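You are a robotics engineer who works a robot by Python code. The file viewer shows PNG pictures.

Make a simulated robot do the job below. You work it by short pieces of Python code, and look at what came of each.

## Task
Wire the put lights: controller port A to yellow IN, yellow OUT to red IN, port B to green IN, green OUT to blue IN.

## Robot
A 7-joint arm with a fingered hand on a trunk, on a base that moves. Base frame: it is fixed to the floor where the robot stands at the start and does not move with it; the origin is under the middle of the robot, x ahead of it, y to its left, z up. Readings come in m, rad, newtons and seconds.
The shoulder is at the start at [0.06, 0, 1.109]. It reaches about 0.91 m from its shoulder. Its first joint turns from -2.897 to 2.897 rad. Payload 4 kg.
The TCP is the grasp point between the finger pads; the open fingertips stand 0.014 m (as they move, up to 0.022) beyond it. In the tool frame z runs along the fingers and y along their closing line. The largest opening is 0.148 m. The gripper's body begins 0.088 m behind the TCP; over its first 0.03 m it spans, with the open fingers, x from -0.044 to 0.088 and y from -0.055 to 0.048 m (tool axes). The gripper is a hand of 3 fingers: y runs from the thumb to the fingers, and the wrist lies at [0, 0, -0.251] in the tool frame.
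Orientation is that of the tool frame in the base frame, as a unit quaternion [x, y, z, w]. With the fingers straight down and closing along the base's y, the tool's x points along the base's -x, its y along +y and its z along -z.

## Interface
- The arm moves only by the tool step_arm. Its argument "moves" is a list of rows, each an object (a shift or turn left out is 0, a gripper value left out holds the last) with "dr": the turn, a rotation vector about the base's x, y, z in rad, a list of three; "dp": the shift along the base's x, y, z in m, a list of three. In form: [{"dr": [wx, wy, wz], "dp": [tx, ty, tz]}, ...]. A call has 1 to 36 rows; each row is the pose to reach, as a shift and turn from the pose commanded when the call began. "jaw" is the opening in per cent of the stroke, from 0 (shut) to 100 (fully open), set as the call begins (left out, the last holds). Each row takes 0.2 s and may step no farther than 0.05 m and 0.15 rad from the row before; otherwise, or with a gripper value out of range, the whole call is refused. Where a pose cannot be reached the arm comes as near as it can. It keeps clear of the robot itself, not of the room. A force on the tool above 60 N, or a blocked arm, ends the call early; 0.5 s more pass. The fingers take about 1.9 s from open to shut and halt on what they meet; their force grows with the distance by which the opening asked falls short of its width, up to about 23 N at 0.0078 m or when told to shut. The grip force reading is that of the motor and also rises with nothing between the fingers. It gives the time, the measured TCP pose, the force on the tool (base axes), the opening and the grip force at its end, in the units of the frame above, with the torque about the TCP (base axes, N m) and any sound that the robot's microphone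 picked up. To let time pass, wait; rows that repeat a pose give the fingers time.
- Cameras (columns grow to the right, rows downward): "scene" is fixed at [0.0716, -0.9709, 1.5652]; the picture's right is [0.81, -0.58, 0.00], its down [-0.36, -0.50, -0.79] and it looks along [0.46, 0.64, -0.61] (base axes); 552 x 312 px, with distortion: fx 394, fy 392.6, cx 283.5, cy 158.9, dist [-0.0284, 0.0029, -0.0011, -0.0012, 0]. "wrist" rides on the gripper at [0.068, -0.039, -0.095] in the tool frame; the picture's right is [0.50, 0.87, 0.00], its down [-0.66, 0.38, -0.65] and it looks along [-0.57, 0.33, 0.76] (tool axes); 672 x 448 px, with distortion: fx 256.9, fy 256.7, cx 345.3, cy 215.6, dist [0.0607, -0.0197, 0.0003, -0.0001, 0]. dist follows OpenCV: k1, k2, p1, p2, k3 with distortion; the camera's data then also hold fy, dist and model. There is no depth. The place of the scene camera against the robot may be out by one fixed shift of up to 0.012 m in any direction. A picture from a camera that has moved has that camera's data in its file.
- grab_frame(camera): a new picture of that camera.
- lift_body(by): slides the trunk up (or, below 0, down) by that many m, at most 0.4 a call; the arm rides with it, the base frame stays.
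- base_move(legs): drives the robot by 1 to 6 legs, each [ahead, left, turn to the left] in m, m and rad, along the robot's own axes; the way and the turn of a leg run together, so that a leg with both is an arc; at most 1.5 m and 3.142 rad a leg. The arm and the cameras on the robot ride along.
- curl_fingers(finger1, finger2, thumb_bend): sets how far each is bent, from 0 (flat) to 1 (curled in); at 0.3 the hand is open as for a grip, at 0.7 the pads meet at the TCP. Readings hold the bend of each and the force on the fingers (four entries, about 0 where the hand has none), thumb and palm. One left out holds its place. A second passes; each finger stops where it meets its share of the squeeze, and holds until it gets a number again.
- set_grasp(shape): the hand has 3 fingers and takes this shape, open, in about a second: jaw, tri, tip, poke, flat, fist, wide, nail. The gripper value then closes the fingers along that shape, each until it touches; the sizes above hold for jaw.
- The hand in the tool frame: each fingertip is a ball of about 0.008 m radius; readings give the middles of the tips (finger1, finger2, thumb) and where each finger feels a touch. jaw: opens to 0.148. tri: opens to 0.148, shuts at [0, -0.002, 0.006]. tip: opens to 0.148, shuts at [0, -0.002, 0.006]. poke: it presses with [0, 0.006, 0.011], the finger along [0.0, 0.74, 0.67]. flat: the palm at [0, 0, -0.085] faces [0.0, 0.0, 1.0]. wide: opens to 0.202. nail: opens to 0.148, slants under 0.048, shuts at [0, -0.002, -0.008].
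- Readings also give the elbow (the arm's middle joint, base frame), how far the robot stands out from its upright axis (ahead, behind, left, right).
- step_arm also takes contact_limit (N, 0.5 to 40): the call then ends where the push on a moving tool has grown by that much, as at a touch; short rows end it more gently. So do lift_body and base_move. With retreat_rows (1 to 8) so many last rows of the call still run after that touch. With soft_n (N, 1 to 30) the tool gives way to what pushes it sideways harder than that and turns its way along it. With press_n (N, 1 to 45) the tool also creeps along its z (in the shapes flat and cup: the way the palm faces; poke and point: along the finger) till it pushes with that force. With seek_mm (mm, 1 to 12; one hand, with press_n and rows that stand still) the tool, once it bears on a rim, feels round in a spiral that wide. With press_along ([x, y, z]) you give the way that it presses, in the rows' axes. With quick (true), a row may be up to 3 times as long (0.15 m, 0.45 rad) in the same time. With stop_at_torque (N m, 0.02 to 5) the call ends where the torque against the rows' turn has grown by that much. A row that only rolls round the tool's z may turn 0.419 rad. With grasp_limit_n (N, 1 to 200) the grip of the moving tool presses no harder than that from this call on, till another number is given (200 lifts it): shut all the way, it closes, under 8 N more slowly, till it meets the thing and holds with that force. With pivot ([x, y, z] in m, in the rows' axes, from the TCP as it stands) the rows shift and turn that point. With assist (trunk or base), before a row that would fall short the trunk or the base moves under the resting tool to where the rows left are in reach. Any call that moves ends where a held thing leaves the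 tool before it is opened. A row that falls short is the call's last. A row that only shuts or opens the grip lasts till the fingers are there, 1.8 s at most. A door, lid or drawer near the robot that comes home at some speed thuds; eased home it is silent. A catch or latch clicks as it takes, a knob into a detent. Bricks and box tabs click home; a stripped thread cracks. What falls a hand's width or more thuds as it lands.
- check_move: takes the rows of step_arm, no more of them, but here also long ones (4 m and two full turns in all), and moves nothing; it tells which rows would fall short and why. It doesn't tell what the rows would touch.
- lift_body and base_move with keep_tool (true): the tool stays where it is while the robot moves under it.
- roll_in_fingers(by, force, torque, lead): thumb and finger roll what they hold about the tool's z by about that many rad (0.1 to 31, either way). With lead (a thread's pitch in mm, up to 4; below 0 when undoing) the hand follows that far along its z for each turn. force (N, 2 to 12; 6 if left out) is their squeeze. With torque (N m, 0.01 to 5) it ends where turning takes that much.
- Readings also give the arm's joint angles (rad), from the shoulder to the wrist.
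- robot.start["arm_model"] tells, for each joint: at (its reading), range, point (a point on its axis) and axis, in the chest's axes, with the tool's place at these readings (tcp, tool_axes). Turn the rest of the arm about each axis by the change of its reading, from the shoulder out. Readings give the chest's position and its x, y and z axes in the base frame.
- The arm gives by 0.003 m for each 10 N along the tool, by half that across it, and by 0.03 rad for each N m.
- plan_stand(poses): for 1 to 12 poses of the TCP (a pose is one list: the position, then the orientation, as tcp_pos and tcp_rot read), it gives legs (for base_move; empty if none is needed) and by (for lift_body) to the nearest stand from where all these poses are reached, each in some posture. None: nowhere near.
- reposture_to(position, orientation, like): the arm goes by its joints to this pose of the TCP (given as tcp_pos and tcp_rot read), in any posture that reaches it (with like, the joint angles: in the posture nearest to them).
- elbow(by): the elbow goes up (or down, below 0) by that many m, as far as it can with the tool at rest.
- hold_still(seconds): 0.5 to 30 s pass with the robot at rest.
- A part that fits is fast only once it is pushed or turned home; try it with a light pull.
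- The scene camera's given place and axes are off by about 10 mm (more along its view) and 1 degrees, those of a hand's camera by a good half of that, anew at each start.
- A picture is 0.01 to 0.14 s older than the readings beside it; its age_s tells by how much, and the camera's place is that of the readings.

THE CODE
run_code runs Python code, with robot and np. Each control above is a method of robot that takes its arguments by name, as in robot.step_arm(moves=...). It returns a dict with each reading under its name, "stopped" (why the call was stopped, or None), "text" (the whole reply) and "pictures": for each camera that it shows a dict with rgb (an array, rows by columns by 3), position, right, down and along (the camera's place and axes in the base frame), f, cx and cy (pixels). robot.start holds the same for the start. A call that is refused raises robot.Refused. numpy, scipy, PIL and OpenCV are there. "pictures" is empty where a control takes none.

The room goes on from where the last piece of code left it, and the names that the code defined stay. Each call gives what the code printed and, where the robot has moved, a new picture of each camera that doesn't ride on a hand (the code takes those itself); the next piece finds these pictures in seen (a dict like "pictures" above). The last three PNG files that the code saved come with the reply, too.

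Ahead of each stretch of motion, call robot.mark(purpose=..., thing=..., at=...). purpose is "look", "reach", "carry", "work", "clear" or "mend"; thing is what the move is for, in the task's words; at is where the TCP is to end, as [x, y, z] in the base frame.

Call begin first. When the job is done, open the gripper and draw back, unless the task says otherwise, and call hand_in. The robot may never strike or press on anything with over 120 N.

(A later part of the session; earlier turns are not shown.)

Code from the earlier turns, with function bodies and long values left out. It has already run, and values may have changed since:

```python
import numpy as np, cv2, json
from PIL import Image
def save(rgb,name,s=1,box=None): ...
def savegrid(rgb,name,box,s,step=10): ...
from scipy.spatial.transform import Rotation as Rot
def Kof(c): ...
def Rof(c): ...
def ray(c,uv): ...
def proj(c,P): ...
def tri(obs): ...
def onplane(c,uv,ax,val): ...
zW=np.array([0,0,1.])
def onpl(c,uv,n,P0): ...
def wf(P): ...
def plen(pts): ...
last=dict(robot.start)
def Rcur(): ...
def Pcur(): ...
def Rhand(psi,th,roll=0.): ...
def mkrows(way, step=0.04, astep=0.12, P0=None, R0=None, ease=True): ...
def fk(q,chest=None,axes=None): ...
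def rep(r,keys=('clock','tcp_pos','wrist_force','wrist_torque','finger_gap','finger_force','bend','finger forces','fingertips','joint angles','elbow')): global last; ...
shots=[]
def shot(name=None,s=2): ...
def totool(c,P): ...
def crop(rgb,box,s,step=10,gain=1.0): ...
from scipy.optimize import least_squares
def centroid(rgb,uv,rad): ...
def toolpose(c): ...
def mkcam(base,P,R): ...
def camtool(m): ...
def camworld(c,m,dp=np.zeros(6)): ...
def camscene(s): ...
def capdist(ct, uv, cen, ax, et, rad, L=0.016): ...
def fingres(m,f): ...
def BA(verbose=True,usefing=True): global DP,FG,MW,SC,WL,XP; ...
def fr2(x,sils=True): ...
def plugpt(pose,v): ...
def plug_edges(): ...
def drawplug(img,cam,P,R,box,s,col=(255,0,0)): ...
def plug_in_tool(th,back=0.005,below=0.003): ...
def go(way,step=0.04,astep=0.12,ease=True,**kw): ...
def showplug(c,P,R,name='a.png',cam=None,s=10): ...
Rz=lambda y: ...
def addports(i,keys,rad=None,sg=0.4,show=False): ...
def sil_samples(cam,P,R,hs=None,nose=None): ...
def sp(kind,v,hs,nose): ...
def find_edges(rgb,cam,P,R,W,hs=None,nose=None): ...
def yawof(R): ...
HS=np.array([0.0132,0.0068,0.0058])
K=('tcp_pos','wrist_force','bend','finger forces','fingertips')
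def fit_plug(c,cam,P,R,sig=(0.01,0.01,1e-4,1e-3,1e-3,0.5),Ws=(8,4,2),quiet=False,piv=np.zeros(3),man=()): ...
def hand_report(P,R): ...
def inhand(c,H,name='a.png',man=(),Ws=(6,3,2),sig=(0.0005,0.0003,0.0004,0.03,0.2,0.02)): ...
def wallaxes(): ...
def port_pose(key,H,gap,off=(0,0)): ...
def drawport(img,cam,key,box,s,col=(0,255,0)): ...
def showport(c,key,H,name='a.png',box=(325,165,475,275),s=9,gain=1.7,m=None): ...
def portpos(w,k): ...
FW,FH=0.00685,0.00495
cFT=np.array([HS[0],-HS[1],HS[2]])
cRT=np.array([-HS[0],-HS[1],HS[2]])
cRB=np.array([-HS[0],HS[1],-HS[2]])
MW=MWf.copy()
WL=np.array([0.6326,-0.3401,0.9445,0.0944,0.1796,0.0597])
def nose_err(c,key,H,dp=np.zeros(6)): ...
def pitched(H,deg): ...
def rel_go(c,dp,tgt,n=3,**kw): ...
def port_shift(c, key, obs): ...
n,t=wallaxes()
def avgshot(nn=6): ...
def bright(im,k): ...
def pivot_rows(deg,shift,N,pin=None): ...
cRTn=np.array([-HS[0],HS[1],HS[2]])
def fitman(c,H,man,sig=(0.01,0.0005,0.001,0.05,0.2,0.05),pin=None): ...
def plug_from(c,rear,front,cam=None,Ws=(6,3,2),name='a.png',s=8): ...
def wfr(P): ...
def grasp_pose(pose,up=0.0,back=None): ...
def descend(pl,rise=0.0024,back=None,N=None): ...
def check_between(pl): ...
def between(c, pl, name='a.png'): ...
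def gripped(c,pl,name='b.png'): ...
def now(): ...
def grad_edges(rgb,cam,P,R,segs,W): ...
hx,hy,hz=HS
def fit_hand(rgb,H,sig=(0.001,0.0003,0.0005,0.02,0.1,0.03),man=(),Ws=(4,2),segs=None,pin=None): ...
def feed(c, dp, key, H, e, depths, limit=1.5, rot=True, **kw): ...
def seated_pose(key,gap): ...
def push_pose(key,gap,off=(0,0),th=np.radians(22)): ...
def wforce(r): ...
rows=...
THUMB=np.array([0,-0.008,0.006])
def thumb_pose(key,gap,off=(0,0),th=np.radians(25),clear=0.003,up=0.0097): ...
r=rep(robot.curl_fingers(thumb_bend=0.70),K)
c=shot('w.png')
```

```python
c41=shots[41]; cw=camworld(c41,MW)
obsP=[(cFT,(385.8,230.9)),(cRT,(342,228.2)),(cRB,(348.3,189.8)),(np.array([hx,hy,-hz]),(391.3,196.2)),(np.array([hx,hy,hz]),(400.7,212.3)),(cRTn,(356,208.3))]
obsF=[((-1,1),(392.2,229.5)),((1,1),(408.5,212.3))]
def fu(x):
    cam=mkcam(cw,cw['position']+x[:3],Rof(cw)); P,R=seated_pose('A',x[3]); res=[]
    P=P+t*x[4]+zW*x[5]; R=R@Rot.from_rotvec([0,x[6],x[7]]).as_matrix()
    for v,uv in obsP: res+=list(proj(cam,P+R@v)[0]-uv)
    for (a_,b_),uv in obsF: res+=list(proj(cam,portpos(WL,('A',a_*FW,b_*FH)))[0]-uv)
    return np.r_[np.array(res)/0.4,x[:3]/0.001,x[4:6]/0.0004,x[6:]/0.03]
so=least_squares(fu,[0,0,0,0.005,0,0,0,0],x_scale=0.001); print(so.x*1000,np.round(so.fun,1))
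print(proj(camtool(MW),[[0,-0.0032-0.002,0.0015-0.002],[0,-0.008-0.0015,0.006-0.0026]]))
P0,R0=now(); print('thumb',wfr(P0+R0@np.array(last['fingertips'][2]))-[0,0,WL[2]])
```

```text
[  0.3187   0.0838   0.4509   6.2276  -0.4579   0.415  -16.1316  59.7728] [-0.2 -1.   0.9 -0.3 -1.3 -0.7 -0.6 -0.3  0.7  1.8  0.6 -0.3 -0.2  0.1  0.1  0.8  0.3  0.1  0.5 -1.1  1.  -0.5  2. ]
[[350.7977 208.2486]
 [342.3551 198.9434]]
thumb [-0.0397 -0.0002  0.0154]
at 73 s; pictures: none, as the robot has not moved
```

```python
off=-zW*0.0058-t*0.0008
rows=[{'dp':(-n*0.002+off*0.6).tolist()},{'dp':(-n*0.0015+off).tolist()}]+[{'dp':(n*s+off).tolist()} for s in (0.001,0.003,0.005,0.007,0.009,0.009,0.009)]
r=rep(robot.step_arm(moves=rows,contact_limit=20),K); wforce(r)
c=shot(); showport(c,'A',None,box=(300,150,470,275),s=8)
```

```text
stopped: None
  tcp_pos [0.6028, -0.3101, 0.9602]
  wrist_force [-2.7, -0.4, 9.1]
  bend [0.61, 0.61, 0.69]
  finger forces [0.0, 0.1, 0.1, 0.1, 10.0, 0.1]
  fingertips [[0.0209, 0.0118, 0.0059], [-0.0206, 0.0114, 0.006], [0.0, -0.0086, 0.0054]]
  > mean force: [-6.76, 0.66, 8.95]
  > touch: [-, -, [-0.0014, -0.0073, 0.0143]]
  > joints allow a turn about the tool's z of: [3.316, -3.142]
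  wrist(wall frame) [-0.1168 -0.0034  1.1879] elbow [-0.428   0.0065  1.2829]
  force n,t,z [-6.8  0.   9. ]
shot 43
at 75 s; pictures: scene, a.png
```

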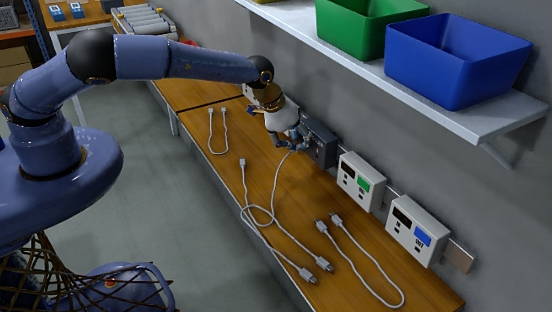

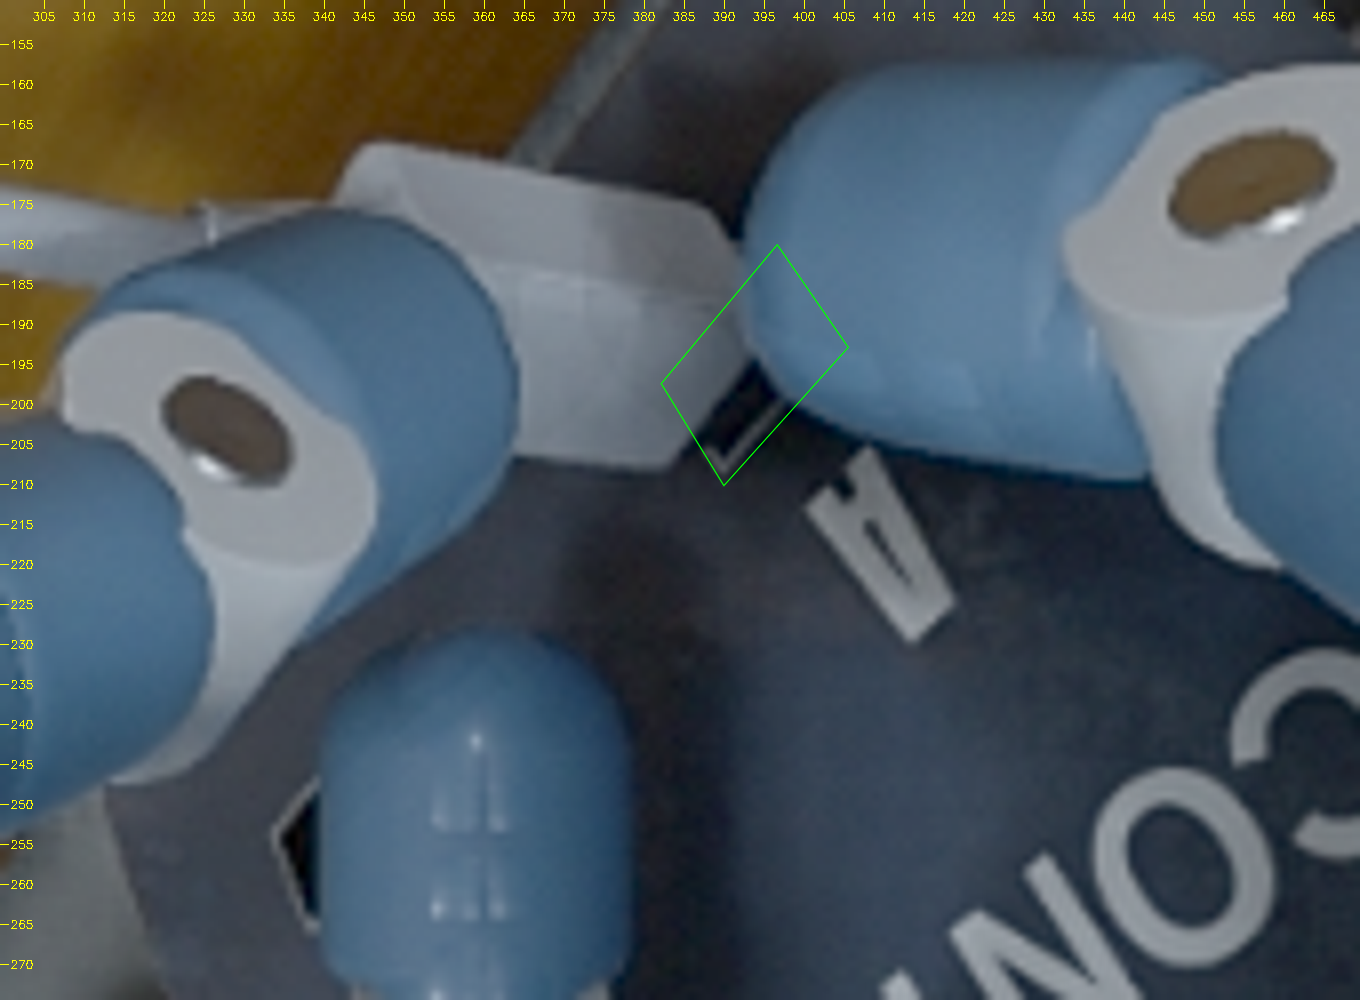

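```python
robot.mark(purpose='mend',thing='plug into controller port A',at=[0.598,-0.309,0.963])
rows=[{'dp':(-n*0.005+zW*0.0045).tolist()},{'dp':(-n*0.007+zW*0.0069).tolist()},{'dp':(-n*0.007+zW*0.0069).tolist()},{'dp':(-n*0.007+zW*0.0069).tolist()}]
r=rep(robot.step_arm(moves=rows),K); wforce(r)
P0,R0=now(); print('thumb',wfr(P0+R0@np.array(last['fingertips'][2]))-[0,0,WL[2]])
c=shot(); showport(c,'A',None,box=(300,150,470,275),s=8)
```

```text
stopped: None
  tcp_pos [0.5983, -0.3086, 0.9625]
  wrist_force [-0.4, 0.1, 0.7]
  bend [0.61, 0.61, 0.68]
  finger forces [0.0, 0.0, 0.0, 0.1, 0.1, 0.0]
  fingertips [[0.0209, 0.0118, 0.0059], [-0.0206, 0.0114, 0.006], [-0.0004, -0.0091, 0.0033]]
  > mean force: [0.04, -0.1, 0.53]
  > joints allow a turn about the tool's z of: [3.316, -3.142]
  wrist(wall frame) [-0.1223 -0.0029  1.1898] elbow [-0.433   0.0058  1.2865]
  force n,t,z [ 0.  -0.1  0.5]
thumb [-0.0436 -0.0003  0.0116]
shot 44
at 76 s; pictures: scene, a.png
```

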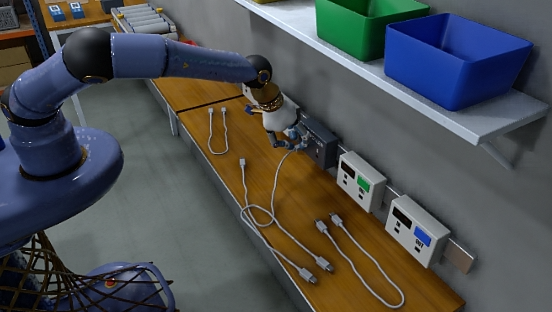

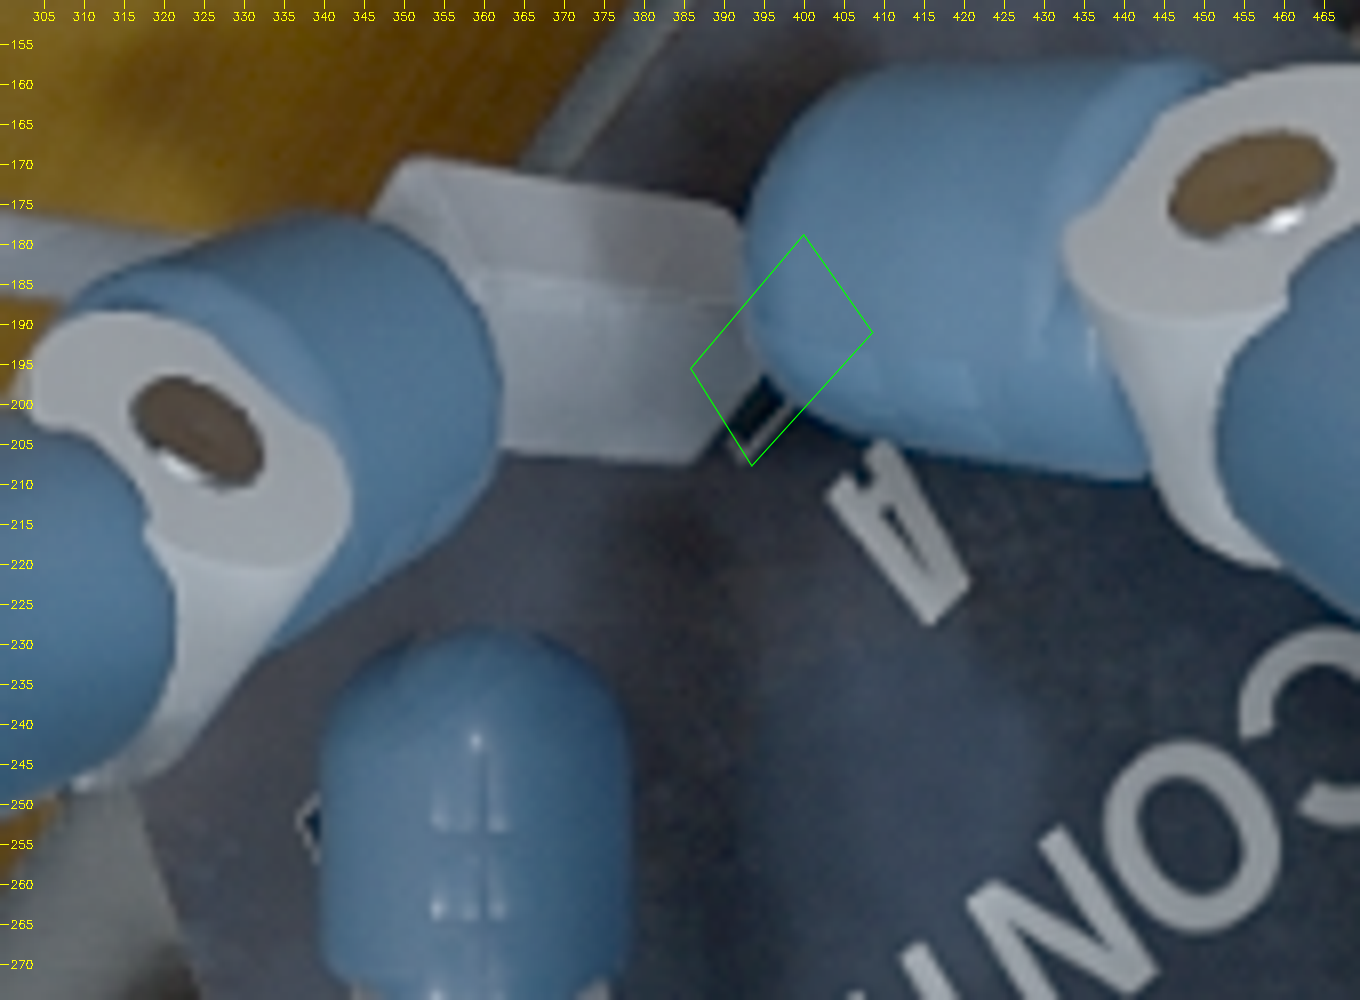

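```python
robot.mark(purpose='work',thing='plug into controller port A',at=[0.608,-0.31,0.959])
off=-zW*0.003
rows=[{'dp':(off+n*0.001).tolist()}]+[{'dp':(n*s+off).tolist()} for s in (0.003,0.005,0.007,0.009,0.009,0.009)]
r=rep(robot.step_arm(moves=rows,contact_limit=18),K); wforce(r)
P0,R0=now(); print('thumb',wfr(P0+R0@np.array(last['fingertips'][2]))-[0,0,WL[2]])
c=shot(); showport(c,'A',None,box=(300,150,470,275),s=8)
```

```text
stopped: None
  tcp_pos [0.6022, -0.3092, 0.9633]
  wrist_force [-12.9, 1.6, 7.1]
  bend [0.61, 0.61, 0.7]
  finger forces [0.0, 0.0, 0.0, 0.0, 16.4, 0.0]
  fingertips [[0.0209, 0.0118, 0.0059], [-0.0206, 0.0114, 0.006], [-0.0003, -0.0066, 0.0081]]
  > mean force: [-7.03, 0.41, 5.87]
  > touch: [-, -, [0.0018, -0.0094, 0.0158]]
  > joints allow a turn about the tool's z of: [3.316, -3.142]
  wrist(wall frame) [-0.1166 -0.0033  1.191 ] elbow [-0.4287  0.0067  1.2829]
  force n,t,z [-7.  -0.3  5.9]
thumb [-0.0346 -0.0014  0.0087]
shot 45
at 78 s; pictures: scene, a.png
```

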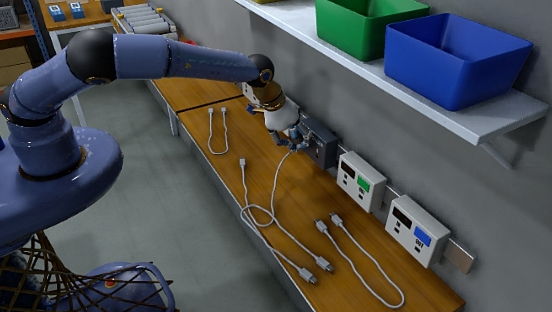

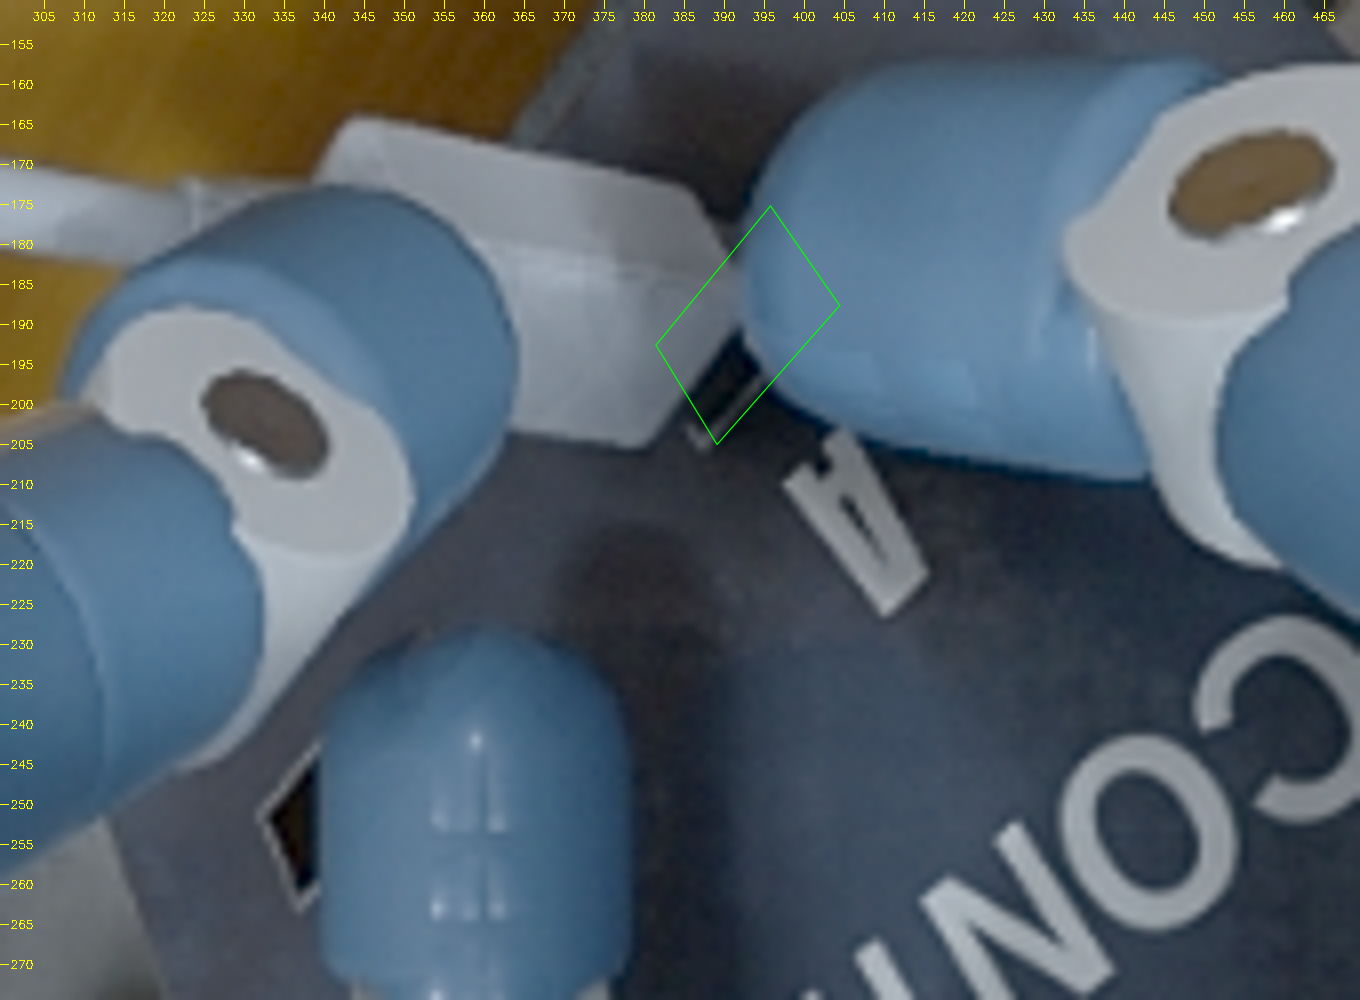

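```python
robot.mark(purpose='mend',thing='plug into controller port A',at=[0.595,-0.309,0.968])
rows=[{'dp':(-n*0.006+zW*0.004).tolist()},{'dp':(-n*0.010+zW*0.008).tolist()}]
r=rep(robot.step_arm(moves=rows),K); wforce(r)
c=shot(); im=avgshot(16)
f=lambda i:shots[i]['rgb'].astype(float)
A1=crop(bright(f(15),5),(55,380,125,440),7,gain=1.3); A2=crop(bright(f(23),5),(455,345,525,405),7,gain=1.3); A3=crop(bright(f(1),5),(50,318,92,354),11,gain=1.3)
A3=np.pad(A3,((0,420-A3.shape[0]),(0,490-A3.shape[1]),(0,0)))
B1=crop(f(16),(175,267,210,297),14,gain=1.7); B2=crop(f(28),(190,267,225,297),14,gain=1.7); B3=crop(im,(155,258,190,288),14,gain=1.7)
Image.fromarray(np.vstack([np.hstack([A1,A2,A3]),np.hstack([B1,B2,B3])])).save('b.png')
Image.fromarray(crop(im,(300,150,470,275),8,step=5,gain=1.8)).save('a.png')
```

```text
stopped: None
  tcp_pos [0.5968, -0.3082, 0.9673]
  wrist_force [-0.2, 0.3, -0.3]
  bend [0.61, 0.61, 0.69]
  finger forces [0.0, 0.0, 0.0, 0.0, 0.1, 0.0]
  fingertips [[0.0209, 0.0118, 0.0059], [-0.0206, 0.0114, 0.006], [0.0002, -0.0083, 0.0049]]
  > joints allow a turn about the tool's z of: [3.316, -3.142]
  wrist(wall frame) [-0.124  -0.0031  1.1951] elbow [-0.4357  0.0063  1.2885]
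  force n,t,z [-0.2  0.3 -0.3]
shot 46
frame diff 1.7304809293509071
at 79 s; pictures: scene, b.png, a.png
```

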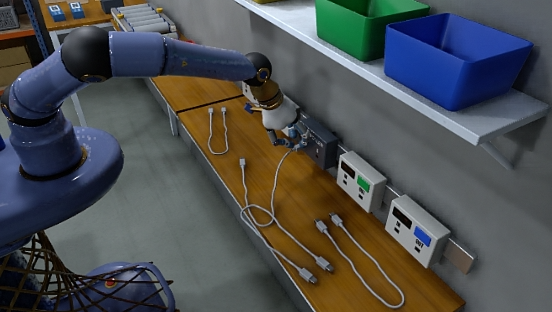

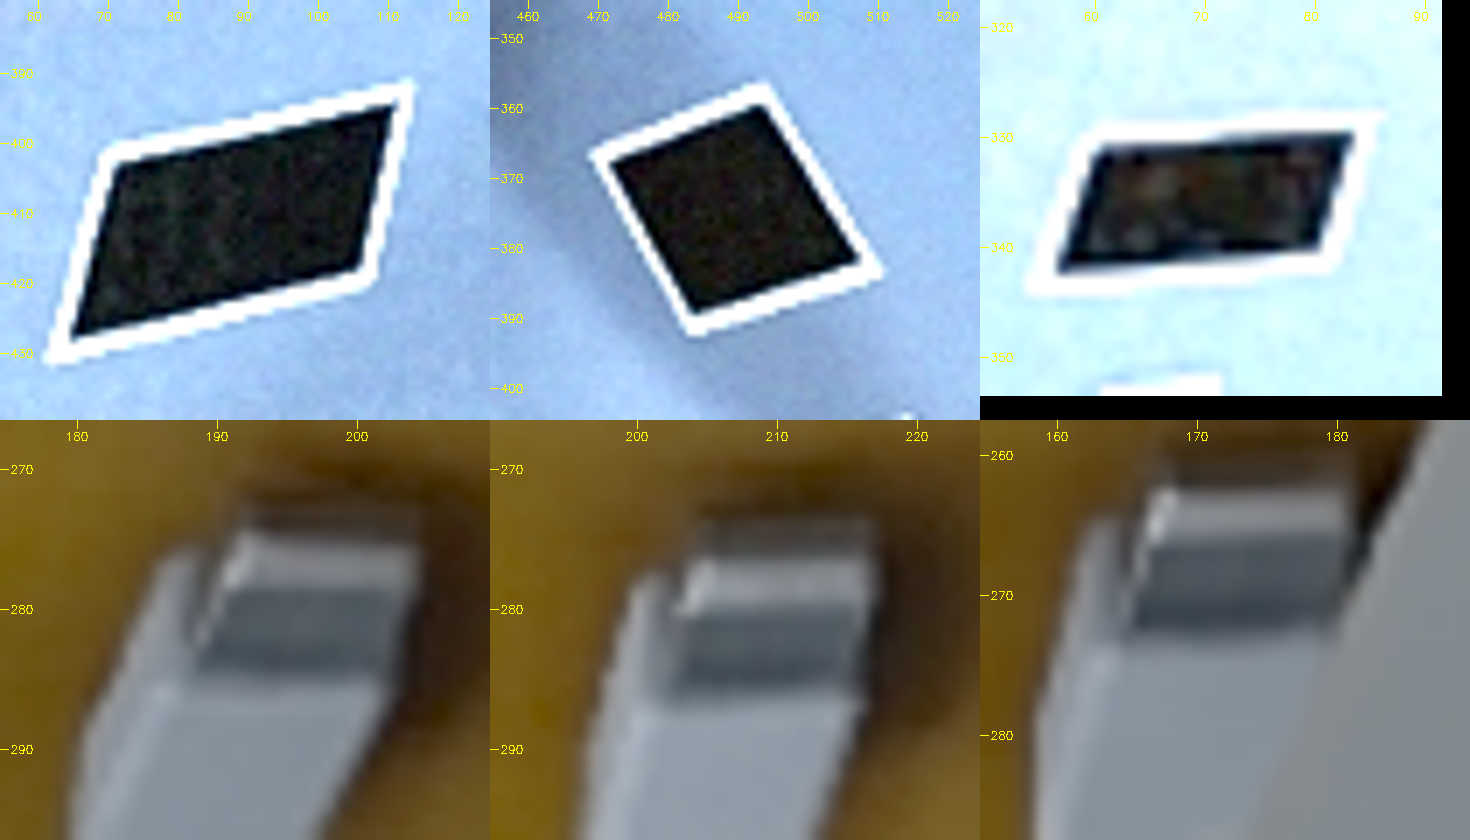

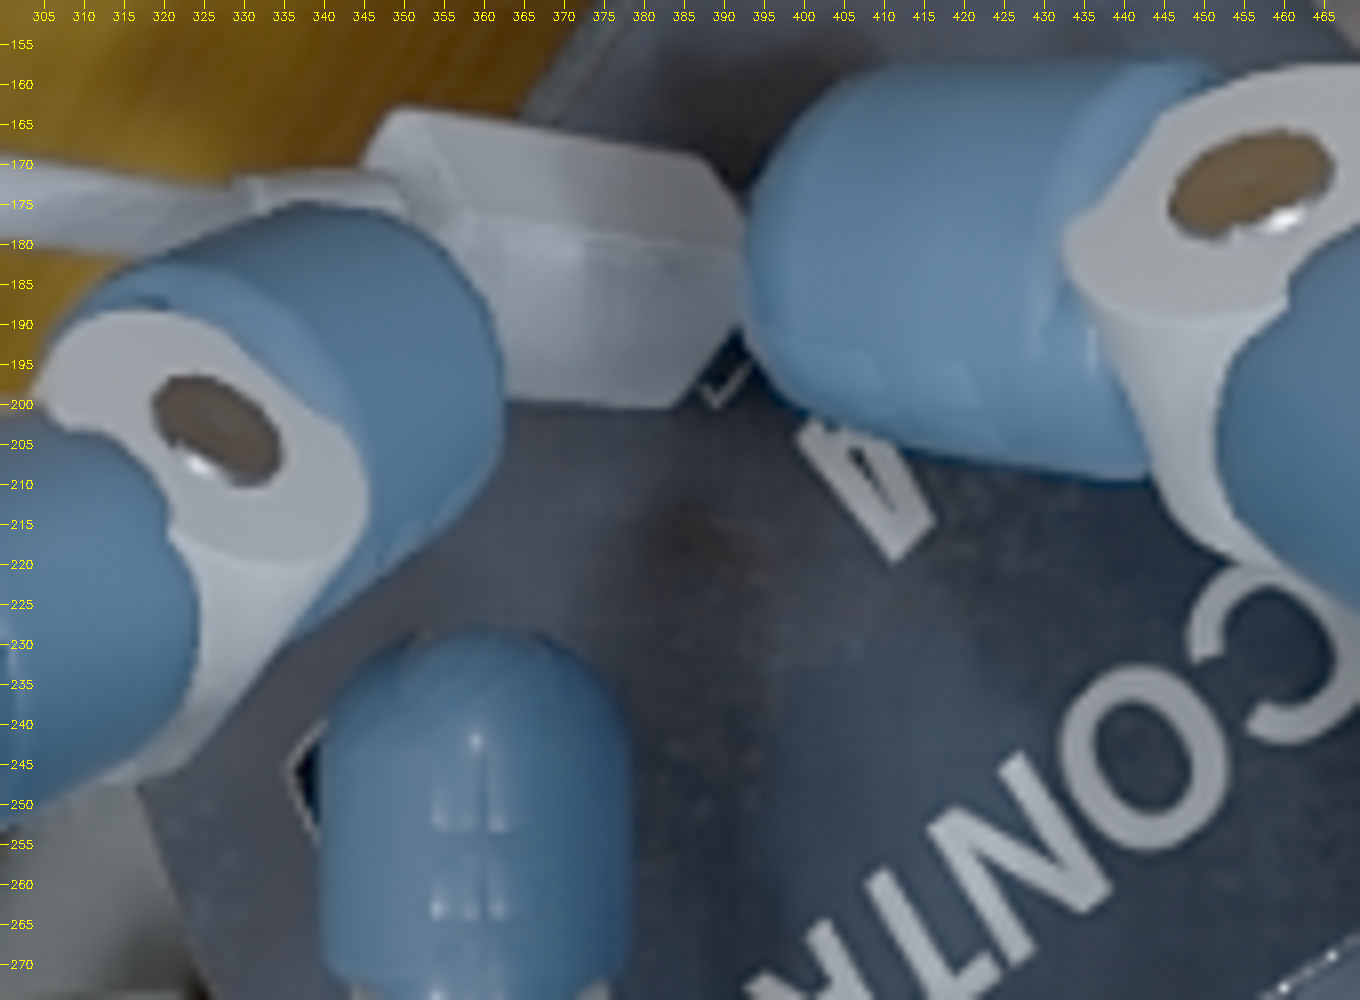

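```python
r=rep(robot.curl_fingers(thumb_bend=1.0),K)
r=go([push_pose('A',0.0058,(-0.001,0.0002),th=np.radians(33))],step=0.008,ease=False)
r=rep(robot.curl_fingers(finger1=0.71,finger2=0.71),K); wforce(r)
c=shot(); showport(c,'A',None)
```

```text
stopped: None
  tcp_pos [0.5964, -0.3086, 0.9671]
  wrist_force [0.2, 0.2, -0.3]
  bend [0.61, 0.61, 1.0]
  finger forces [0.1, 0.0, 0.0, 0.0, 0.0, 0.1]
  fingertips [[0.0209, 0.0118, 0.0059], [-0.0206, 0.0114, 0.006], [-0.0002, 0.0279, -0.0346]]
  > mean force: [-0.09, 0.09, 0.01]
  wrist(wall frame) [-0.1248 -0.0041  1.1952] elbow [-0.4365  0.0059  1.2886]
stopped: None
  clock 81.6
  tcp_pos [0.5846, -0.3065, 0.9474]
  wrist_force [0.3, 0.9, -1.6]
  wrist_torque [0.0, 0.01, 0.0]
  finger forces [0.0, 0.0, 0.0, 0.1, 0.1, 0.0]
  fingertips [[0.0209, 0.0118, 0.0059], [-0.0206, 0.0114, 0.006], [-0.0006, 0.0284, -0.0377]]
  joint angles [-1.81, -0.918, -2.122, 1.707, -1.011, 0.476, 0.185]
  > joints allow a turn about the tool's z of: [3.491, -3.316]
  wrist(wall frame) [-0.1679 -0.0017  1.1577] elbow [-0.4616 -0.0006  1.2979]
  rows 3 off by mm [0.9391 0.4612 1.0161] deg [-0.0712 -0.2152 -0.1743]
stopped: None
  tcp_pos [0.5875, -0.3064, 0.9493]
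  wrist_force [2.3, -1.8, 2.1]
  bend [0.69, 0.69, 1.0]
  finger forces [5.3, 5.6, 0.0, 0.0, 0.1, 0.1]
  fingertips [[0.0076, 0.0029, 0.0061], [-0.0076, 0.003, 0.0062], [-0.0005, 0.0278, -0.0407]]
  > mean force: [0.56, -0.47, 0.91]
  > touch: [[0.003, 0.0032, 0.0092], [-0.0026, 0.0032, 0.0091], -]
  wrist(wall frame) [-0.1675 -0.0021  1.1576] elbow [-0.4615 -0.001   1.2974]
  force n,t,z [ 0.6 -0.4  0.9]
shot 47
at 83 s; pictures: scene, a.png
```

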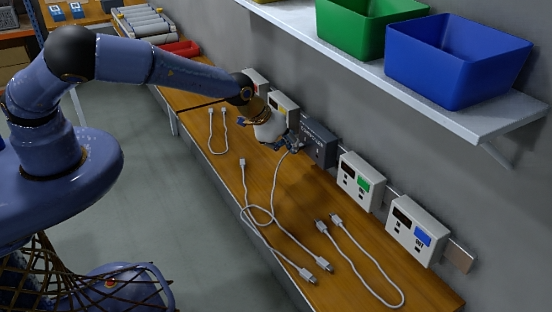

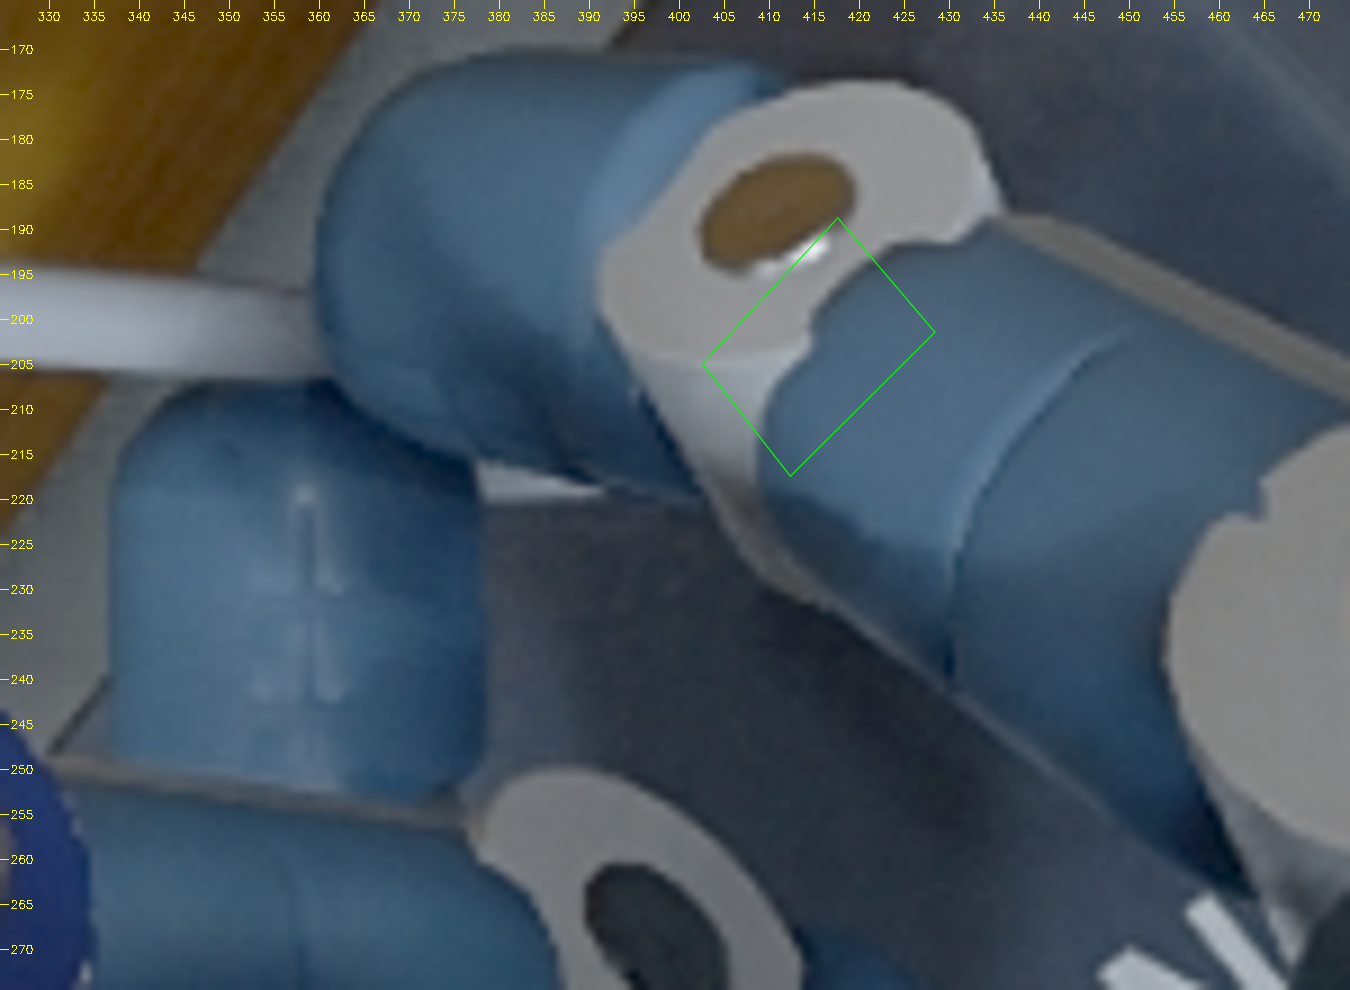

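```python
robot.mark(purpose='work',thing='plug into controller port A',at=[0.603,-0.308,0.948])
rows=[{'dp':(n*s).tolist()} for s in (0.003,0.006,0.008,0.010,0.012,0.012,0.012)]
r=rep(robot.step_arm(moves=rows,contact_limit=22),K); wforce(r)
c=shot(); showport(c,'A',None)
```

```text
stopped: None
  tcp_pos [0.5916, -0.309, 0.9473]
  wrist_force [-14.6, 2.3, 1.0]
  bend [0.7, 0.71, 1.0]
  finger forces [11.9, 11.4, 0.1, 0.0, 0.0, 0.0]
  fingertips [[0.0083, 0.0002, 0.0047], [-0.0078, 0.0016, 0.0041], [0.0005, 0.027, -0.0412]]
  > mean force: [-14.11, 1.49, 1.85]
  > touch: [[0.0053, 0.0016, 0.0089], [-0.0044, 0.0021, 0.0096], -]
  > joints allow a turn about the tool's z of: [3.316, -3.316]
  wrist(wall frame) [-0.1594 -0.0048  1.1583] elbow [-0.4559 -0.0034  1.2925]
  force n,t,z [-14.2   0.1   1.8]
shot 48
at 85 s; pictures: scene, a.png
```

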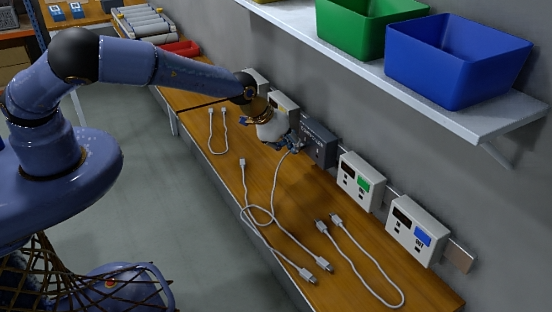

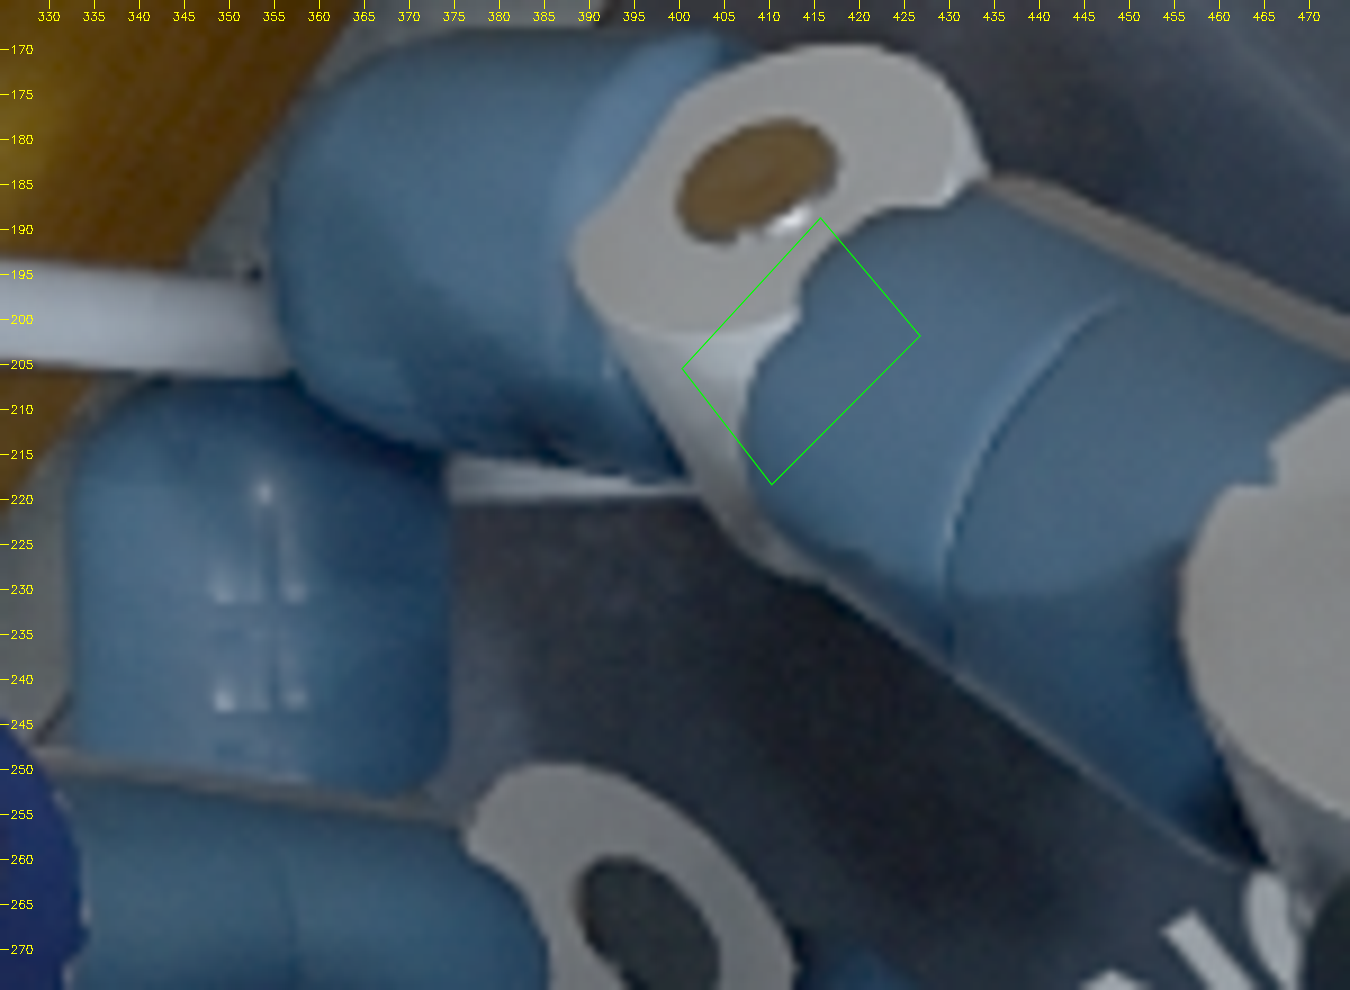

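```python
rows=[{'dp':(n*s).tolist()} for s in (0.002,0.004,0.006,0.008,0.008,0.008)]
r=rep(robot.step_arm(moves=rows,contact_limit=13),K); wforce(r)
P0,R0=now(); print('tips',[wfr(P0+R0@np.array(f))-[0,0,WL[2]] for f in last['fingertips'][:2]])
c=shot(); showport(c,'A',None)
```

```text
stopped: None
  tcp_pos [0.5968, -0.3096, 0.9494]
  wrist_force [-16.6, 3.1, 4.5]
  bend [0.71, 0.71, 1.0]
  finger forces [12.2, 12.4, 0.0, 0.1, 0.0, 0.0]
  fingertips [[0.0078, -0.0023, 0.0054], [-0.0079, -0.0021, 0.004], [0.0005, 0.027, -0.0412]]
  > mean force: [-17.11, 2.73, 2.72]
  > touch: [[0.0056, 0.0016, 0.0088], [-0.0052, 0.0006, 0.0111], -]
  > joints allow a turn about the tool's z of: [3.316, -3.316]
  > heard: snap
  wrist(wall frame) [-0.1529 -0.0063  1.1594] elbow [-0.4516 -0.0034  1.2887]
  force n,t,z [-17.3   1.1   2.7]
tips [array([-0.0362,  0.0063, -0.0012]), array([-0.0369, -0.0094,  0.    ])]
shot 49
at 86 s; pictures: scene, a.png
```

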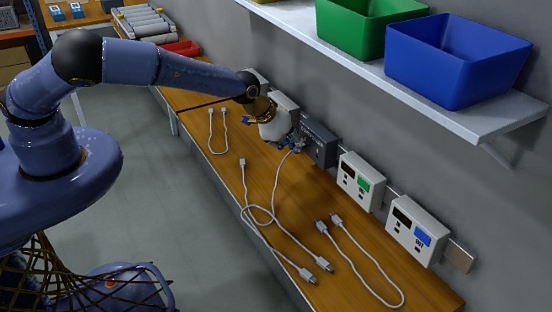

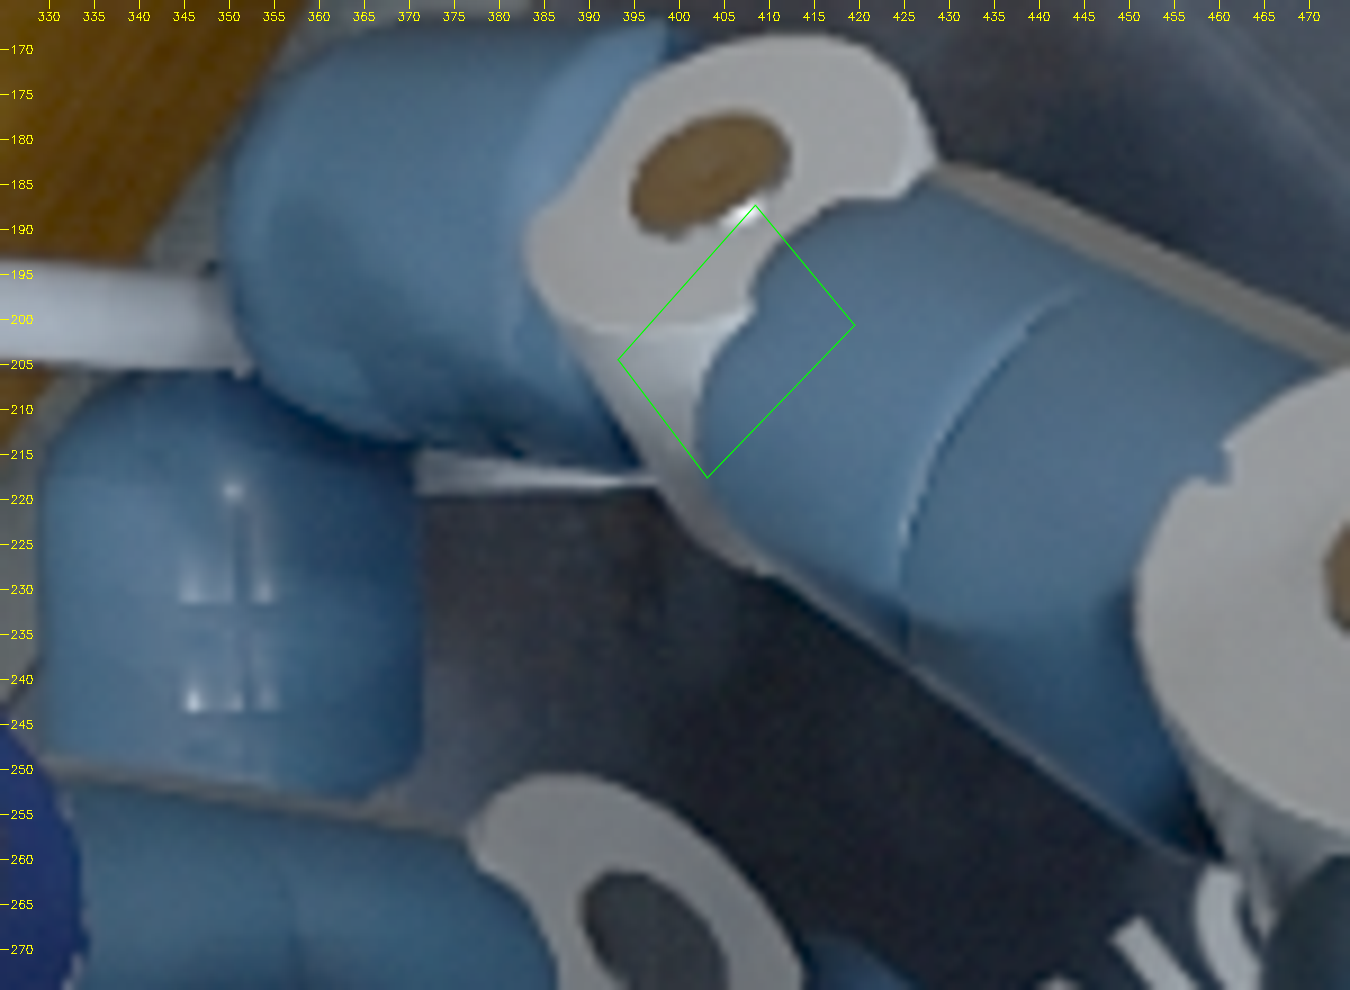

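```python
def tipsw():
    P0,R0=now(); v=np.mean([wfr(P0+R0@np.array(f))-[0,0,WL[2]] for f in last['fingertips'][:2]],0); print('tips mid',v); return v
rows=[{'dp':(n*s+zW*0.0005).tolist()} for s in (0.002,0.004,0.004,0.004)]
r=rep(robot.step_arm(moves=rows,contact_limit=8),K); wforce(r); tipsw()
c=shot()
robot.mark(purpose='clear',thing='plug in controller port A',at=[0.585,-0.307,0.949])
r=rep(robot.step_arm(moves=[{'dp':(-n*s).tolist()} for s in (0.008,0.016,0.020)]),K); wforce(r); tipsw()
r=rep(robot.curl_fingers(finger1=0.61,finger2=0.61),K)
c=shot('w.png'); showport(c,'A',None)
```

```text
stopped: None
  tcp_pos [0.6011, -0.3102, 0.9487]
  wrist_force [-23.1, 2.4, 3.6]
  bend [0.72, 0.71, 1.0]
  finger forces [13.4, 14.0, 0.1, 0.0, 0.0, 0.0]
  fingertips [[0.0073, -0.0032, 0.0041], [-0.0081, -0.0027, 0.0044], [0.0005, 0.027, -0.0412]]
  > mean force: [-22.49, 2.42, 3.52]
  > touch: [[0.0051, -0.0009, 0.0082], [-0.0068, -0.0005, 0.0103], -]
  > joints allow a turn about the tool's z of: [3.316, -3.316]
  wrist(wall frame) [-0.1503 -0.0027  1.1598] elbow [-0.4497 -0.0004  1.2876]
  force n,t,z [-22.6   0.3   3.5]
tips mid [-0.0338 -0.0021 -0.0005]
shot 50
stopped: None
  tcp_pos [0.591, -0.307, 0.948]
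  wrist_force [1.7, -1.5, 0.3]
  bend [0.69, 0.69, 1.0]
  finger forces [3.5, 5.5, 0.0, 0.1, 0.0, 0.0]
  fingertips [[0.0085, 0.0049, 0.0061], [-0.0084, 0.005, 0.0062], [-0.0001, 0.0265, -0.0418]]
  > touch: [[0.0038, 0.0059, 0.0103], [-0.0038, 0.0081, 0.0138], -]
  > joints allow a turn about the tool's z of: [3.491, -3.316]
  wrist(wall frame) [-0.1611 -0.0041  1.1576] elbow [-0.4564 -0.0026  1.2947]
  force n,t,z [ 1.8 -1.3  0.3]
tips mid [-0.0362 -0.0008  0.0008]
stopped: None
  tcp_pos [0.5906, -0.3068, 0.948]
  wrist_force [0.2, -0.8, -0.9]
  bend [0.61, 0.61, 1.0]
  finger forces [0.1, 0.0, 0.1, 0.0, 0.1, 0.1]
  fingertips [[0.021, 0.0117, 0.0063], [-0.0209, 0.0133, 0.0066], [0.0002, 0.0275, -0.0415]]
  > mean force: [0.26, -0.37, 0.13]
  wrist(wall frame) [-0.1618 -0.0046  1.1577] elbow [-0.457  -0.0027  1.2948]
shot 51
at 89 s; pictures: scene, w.png, a.png
```

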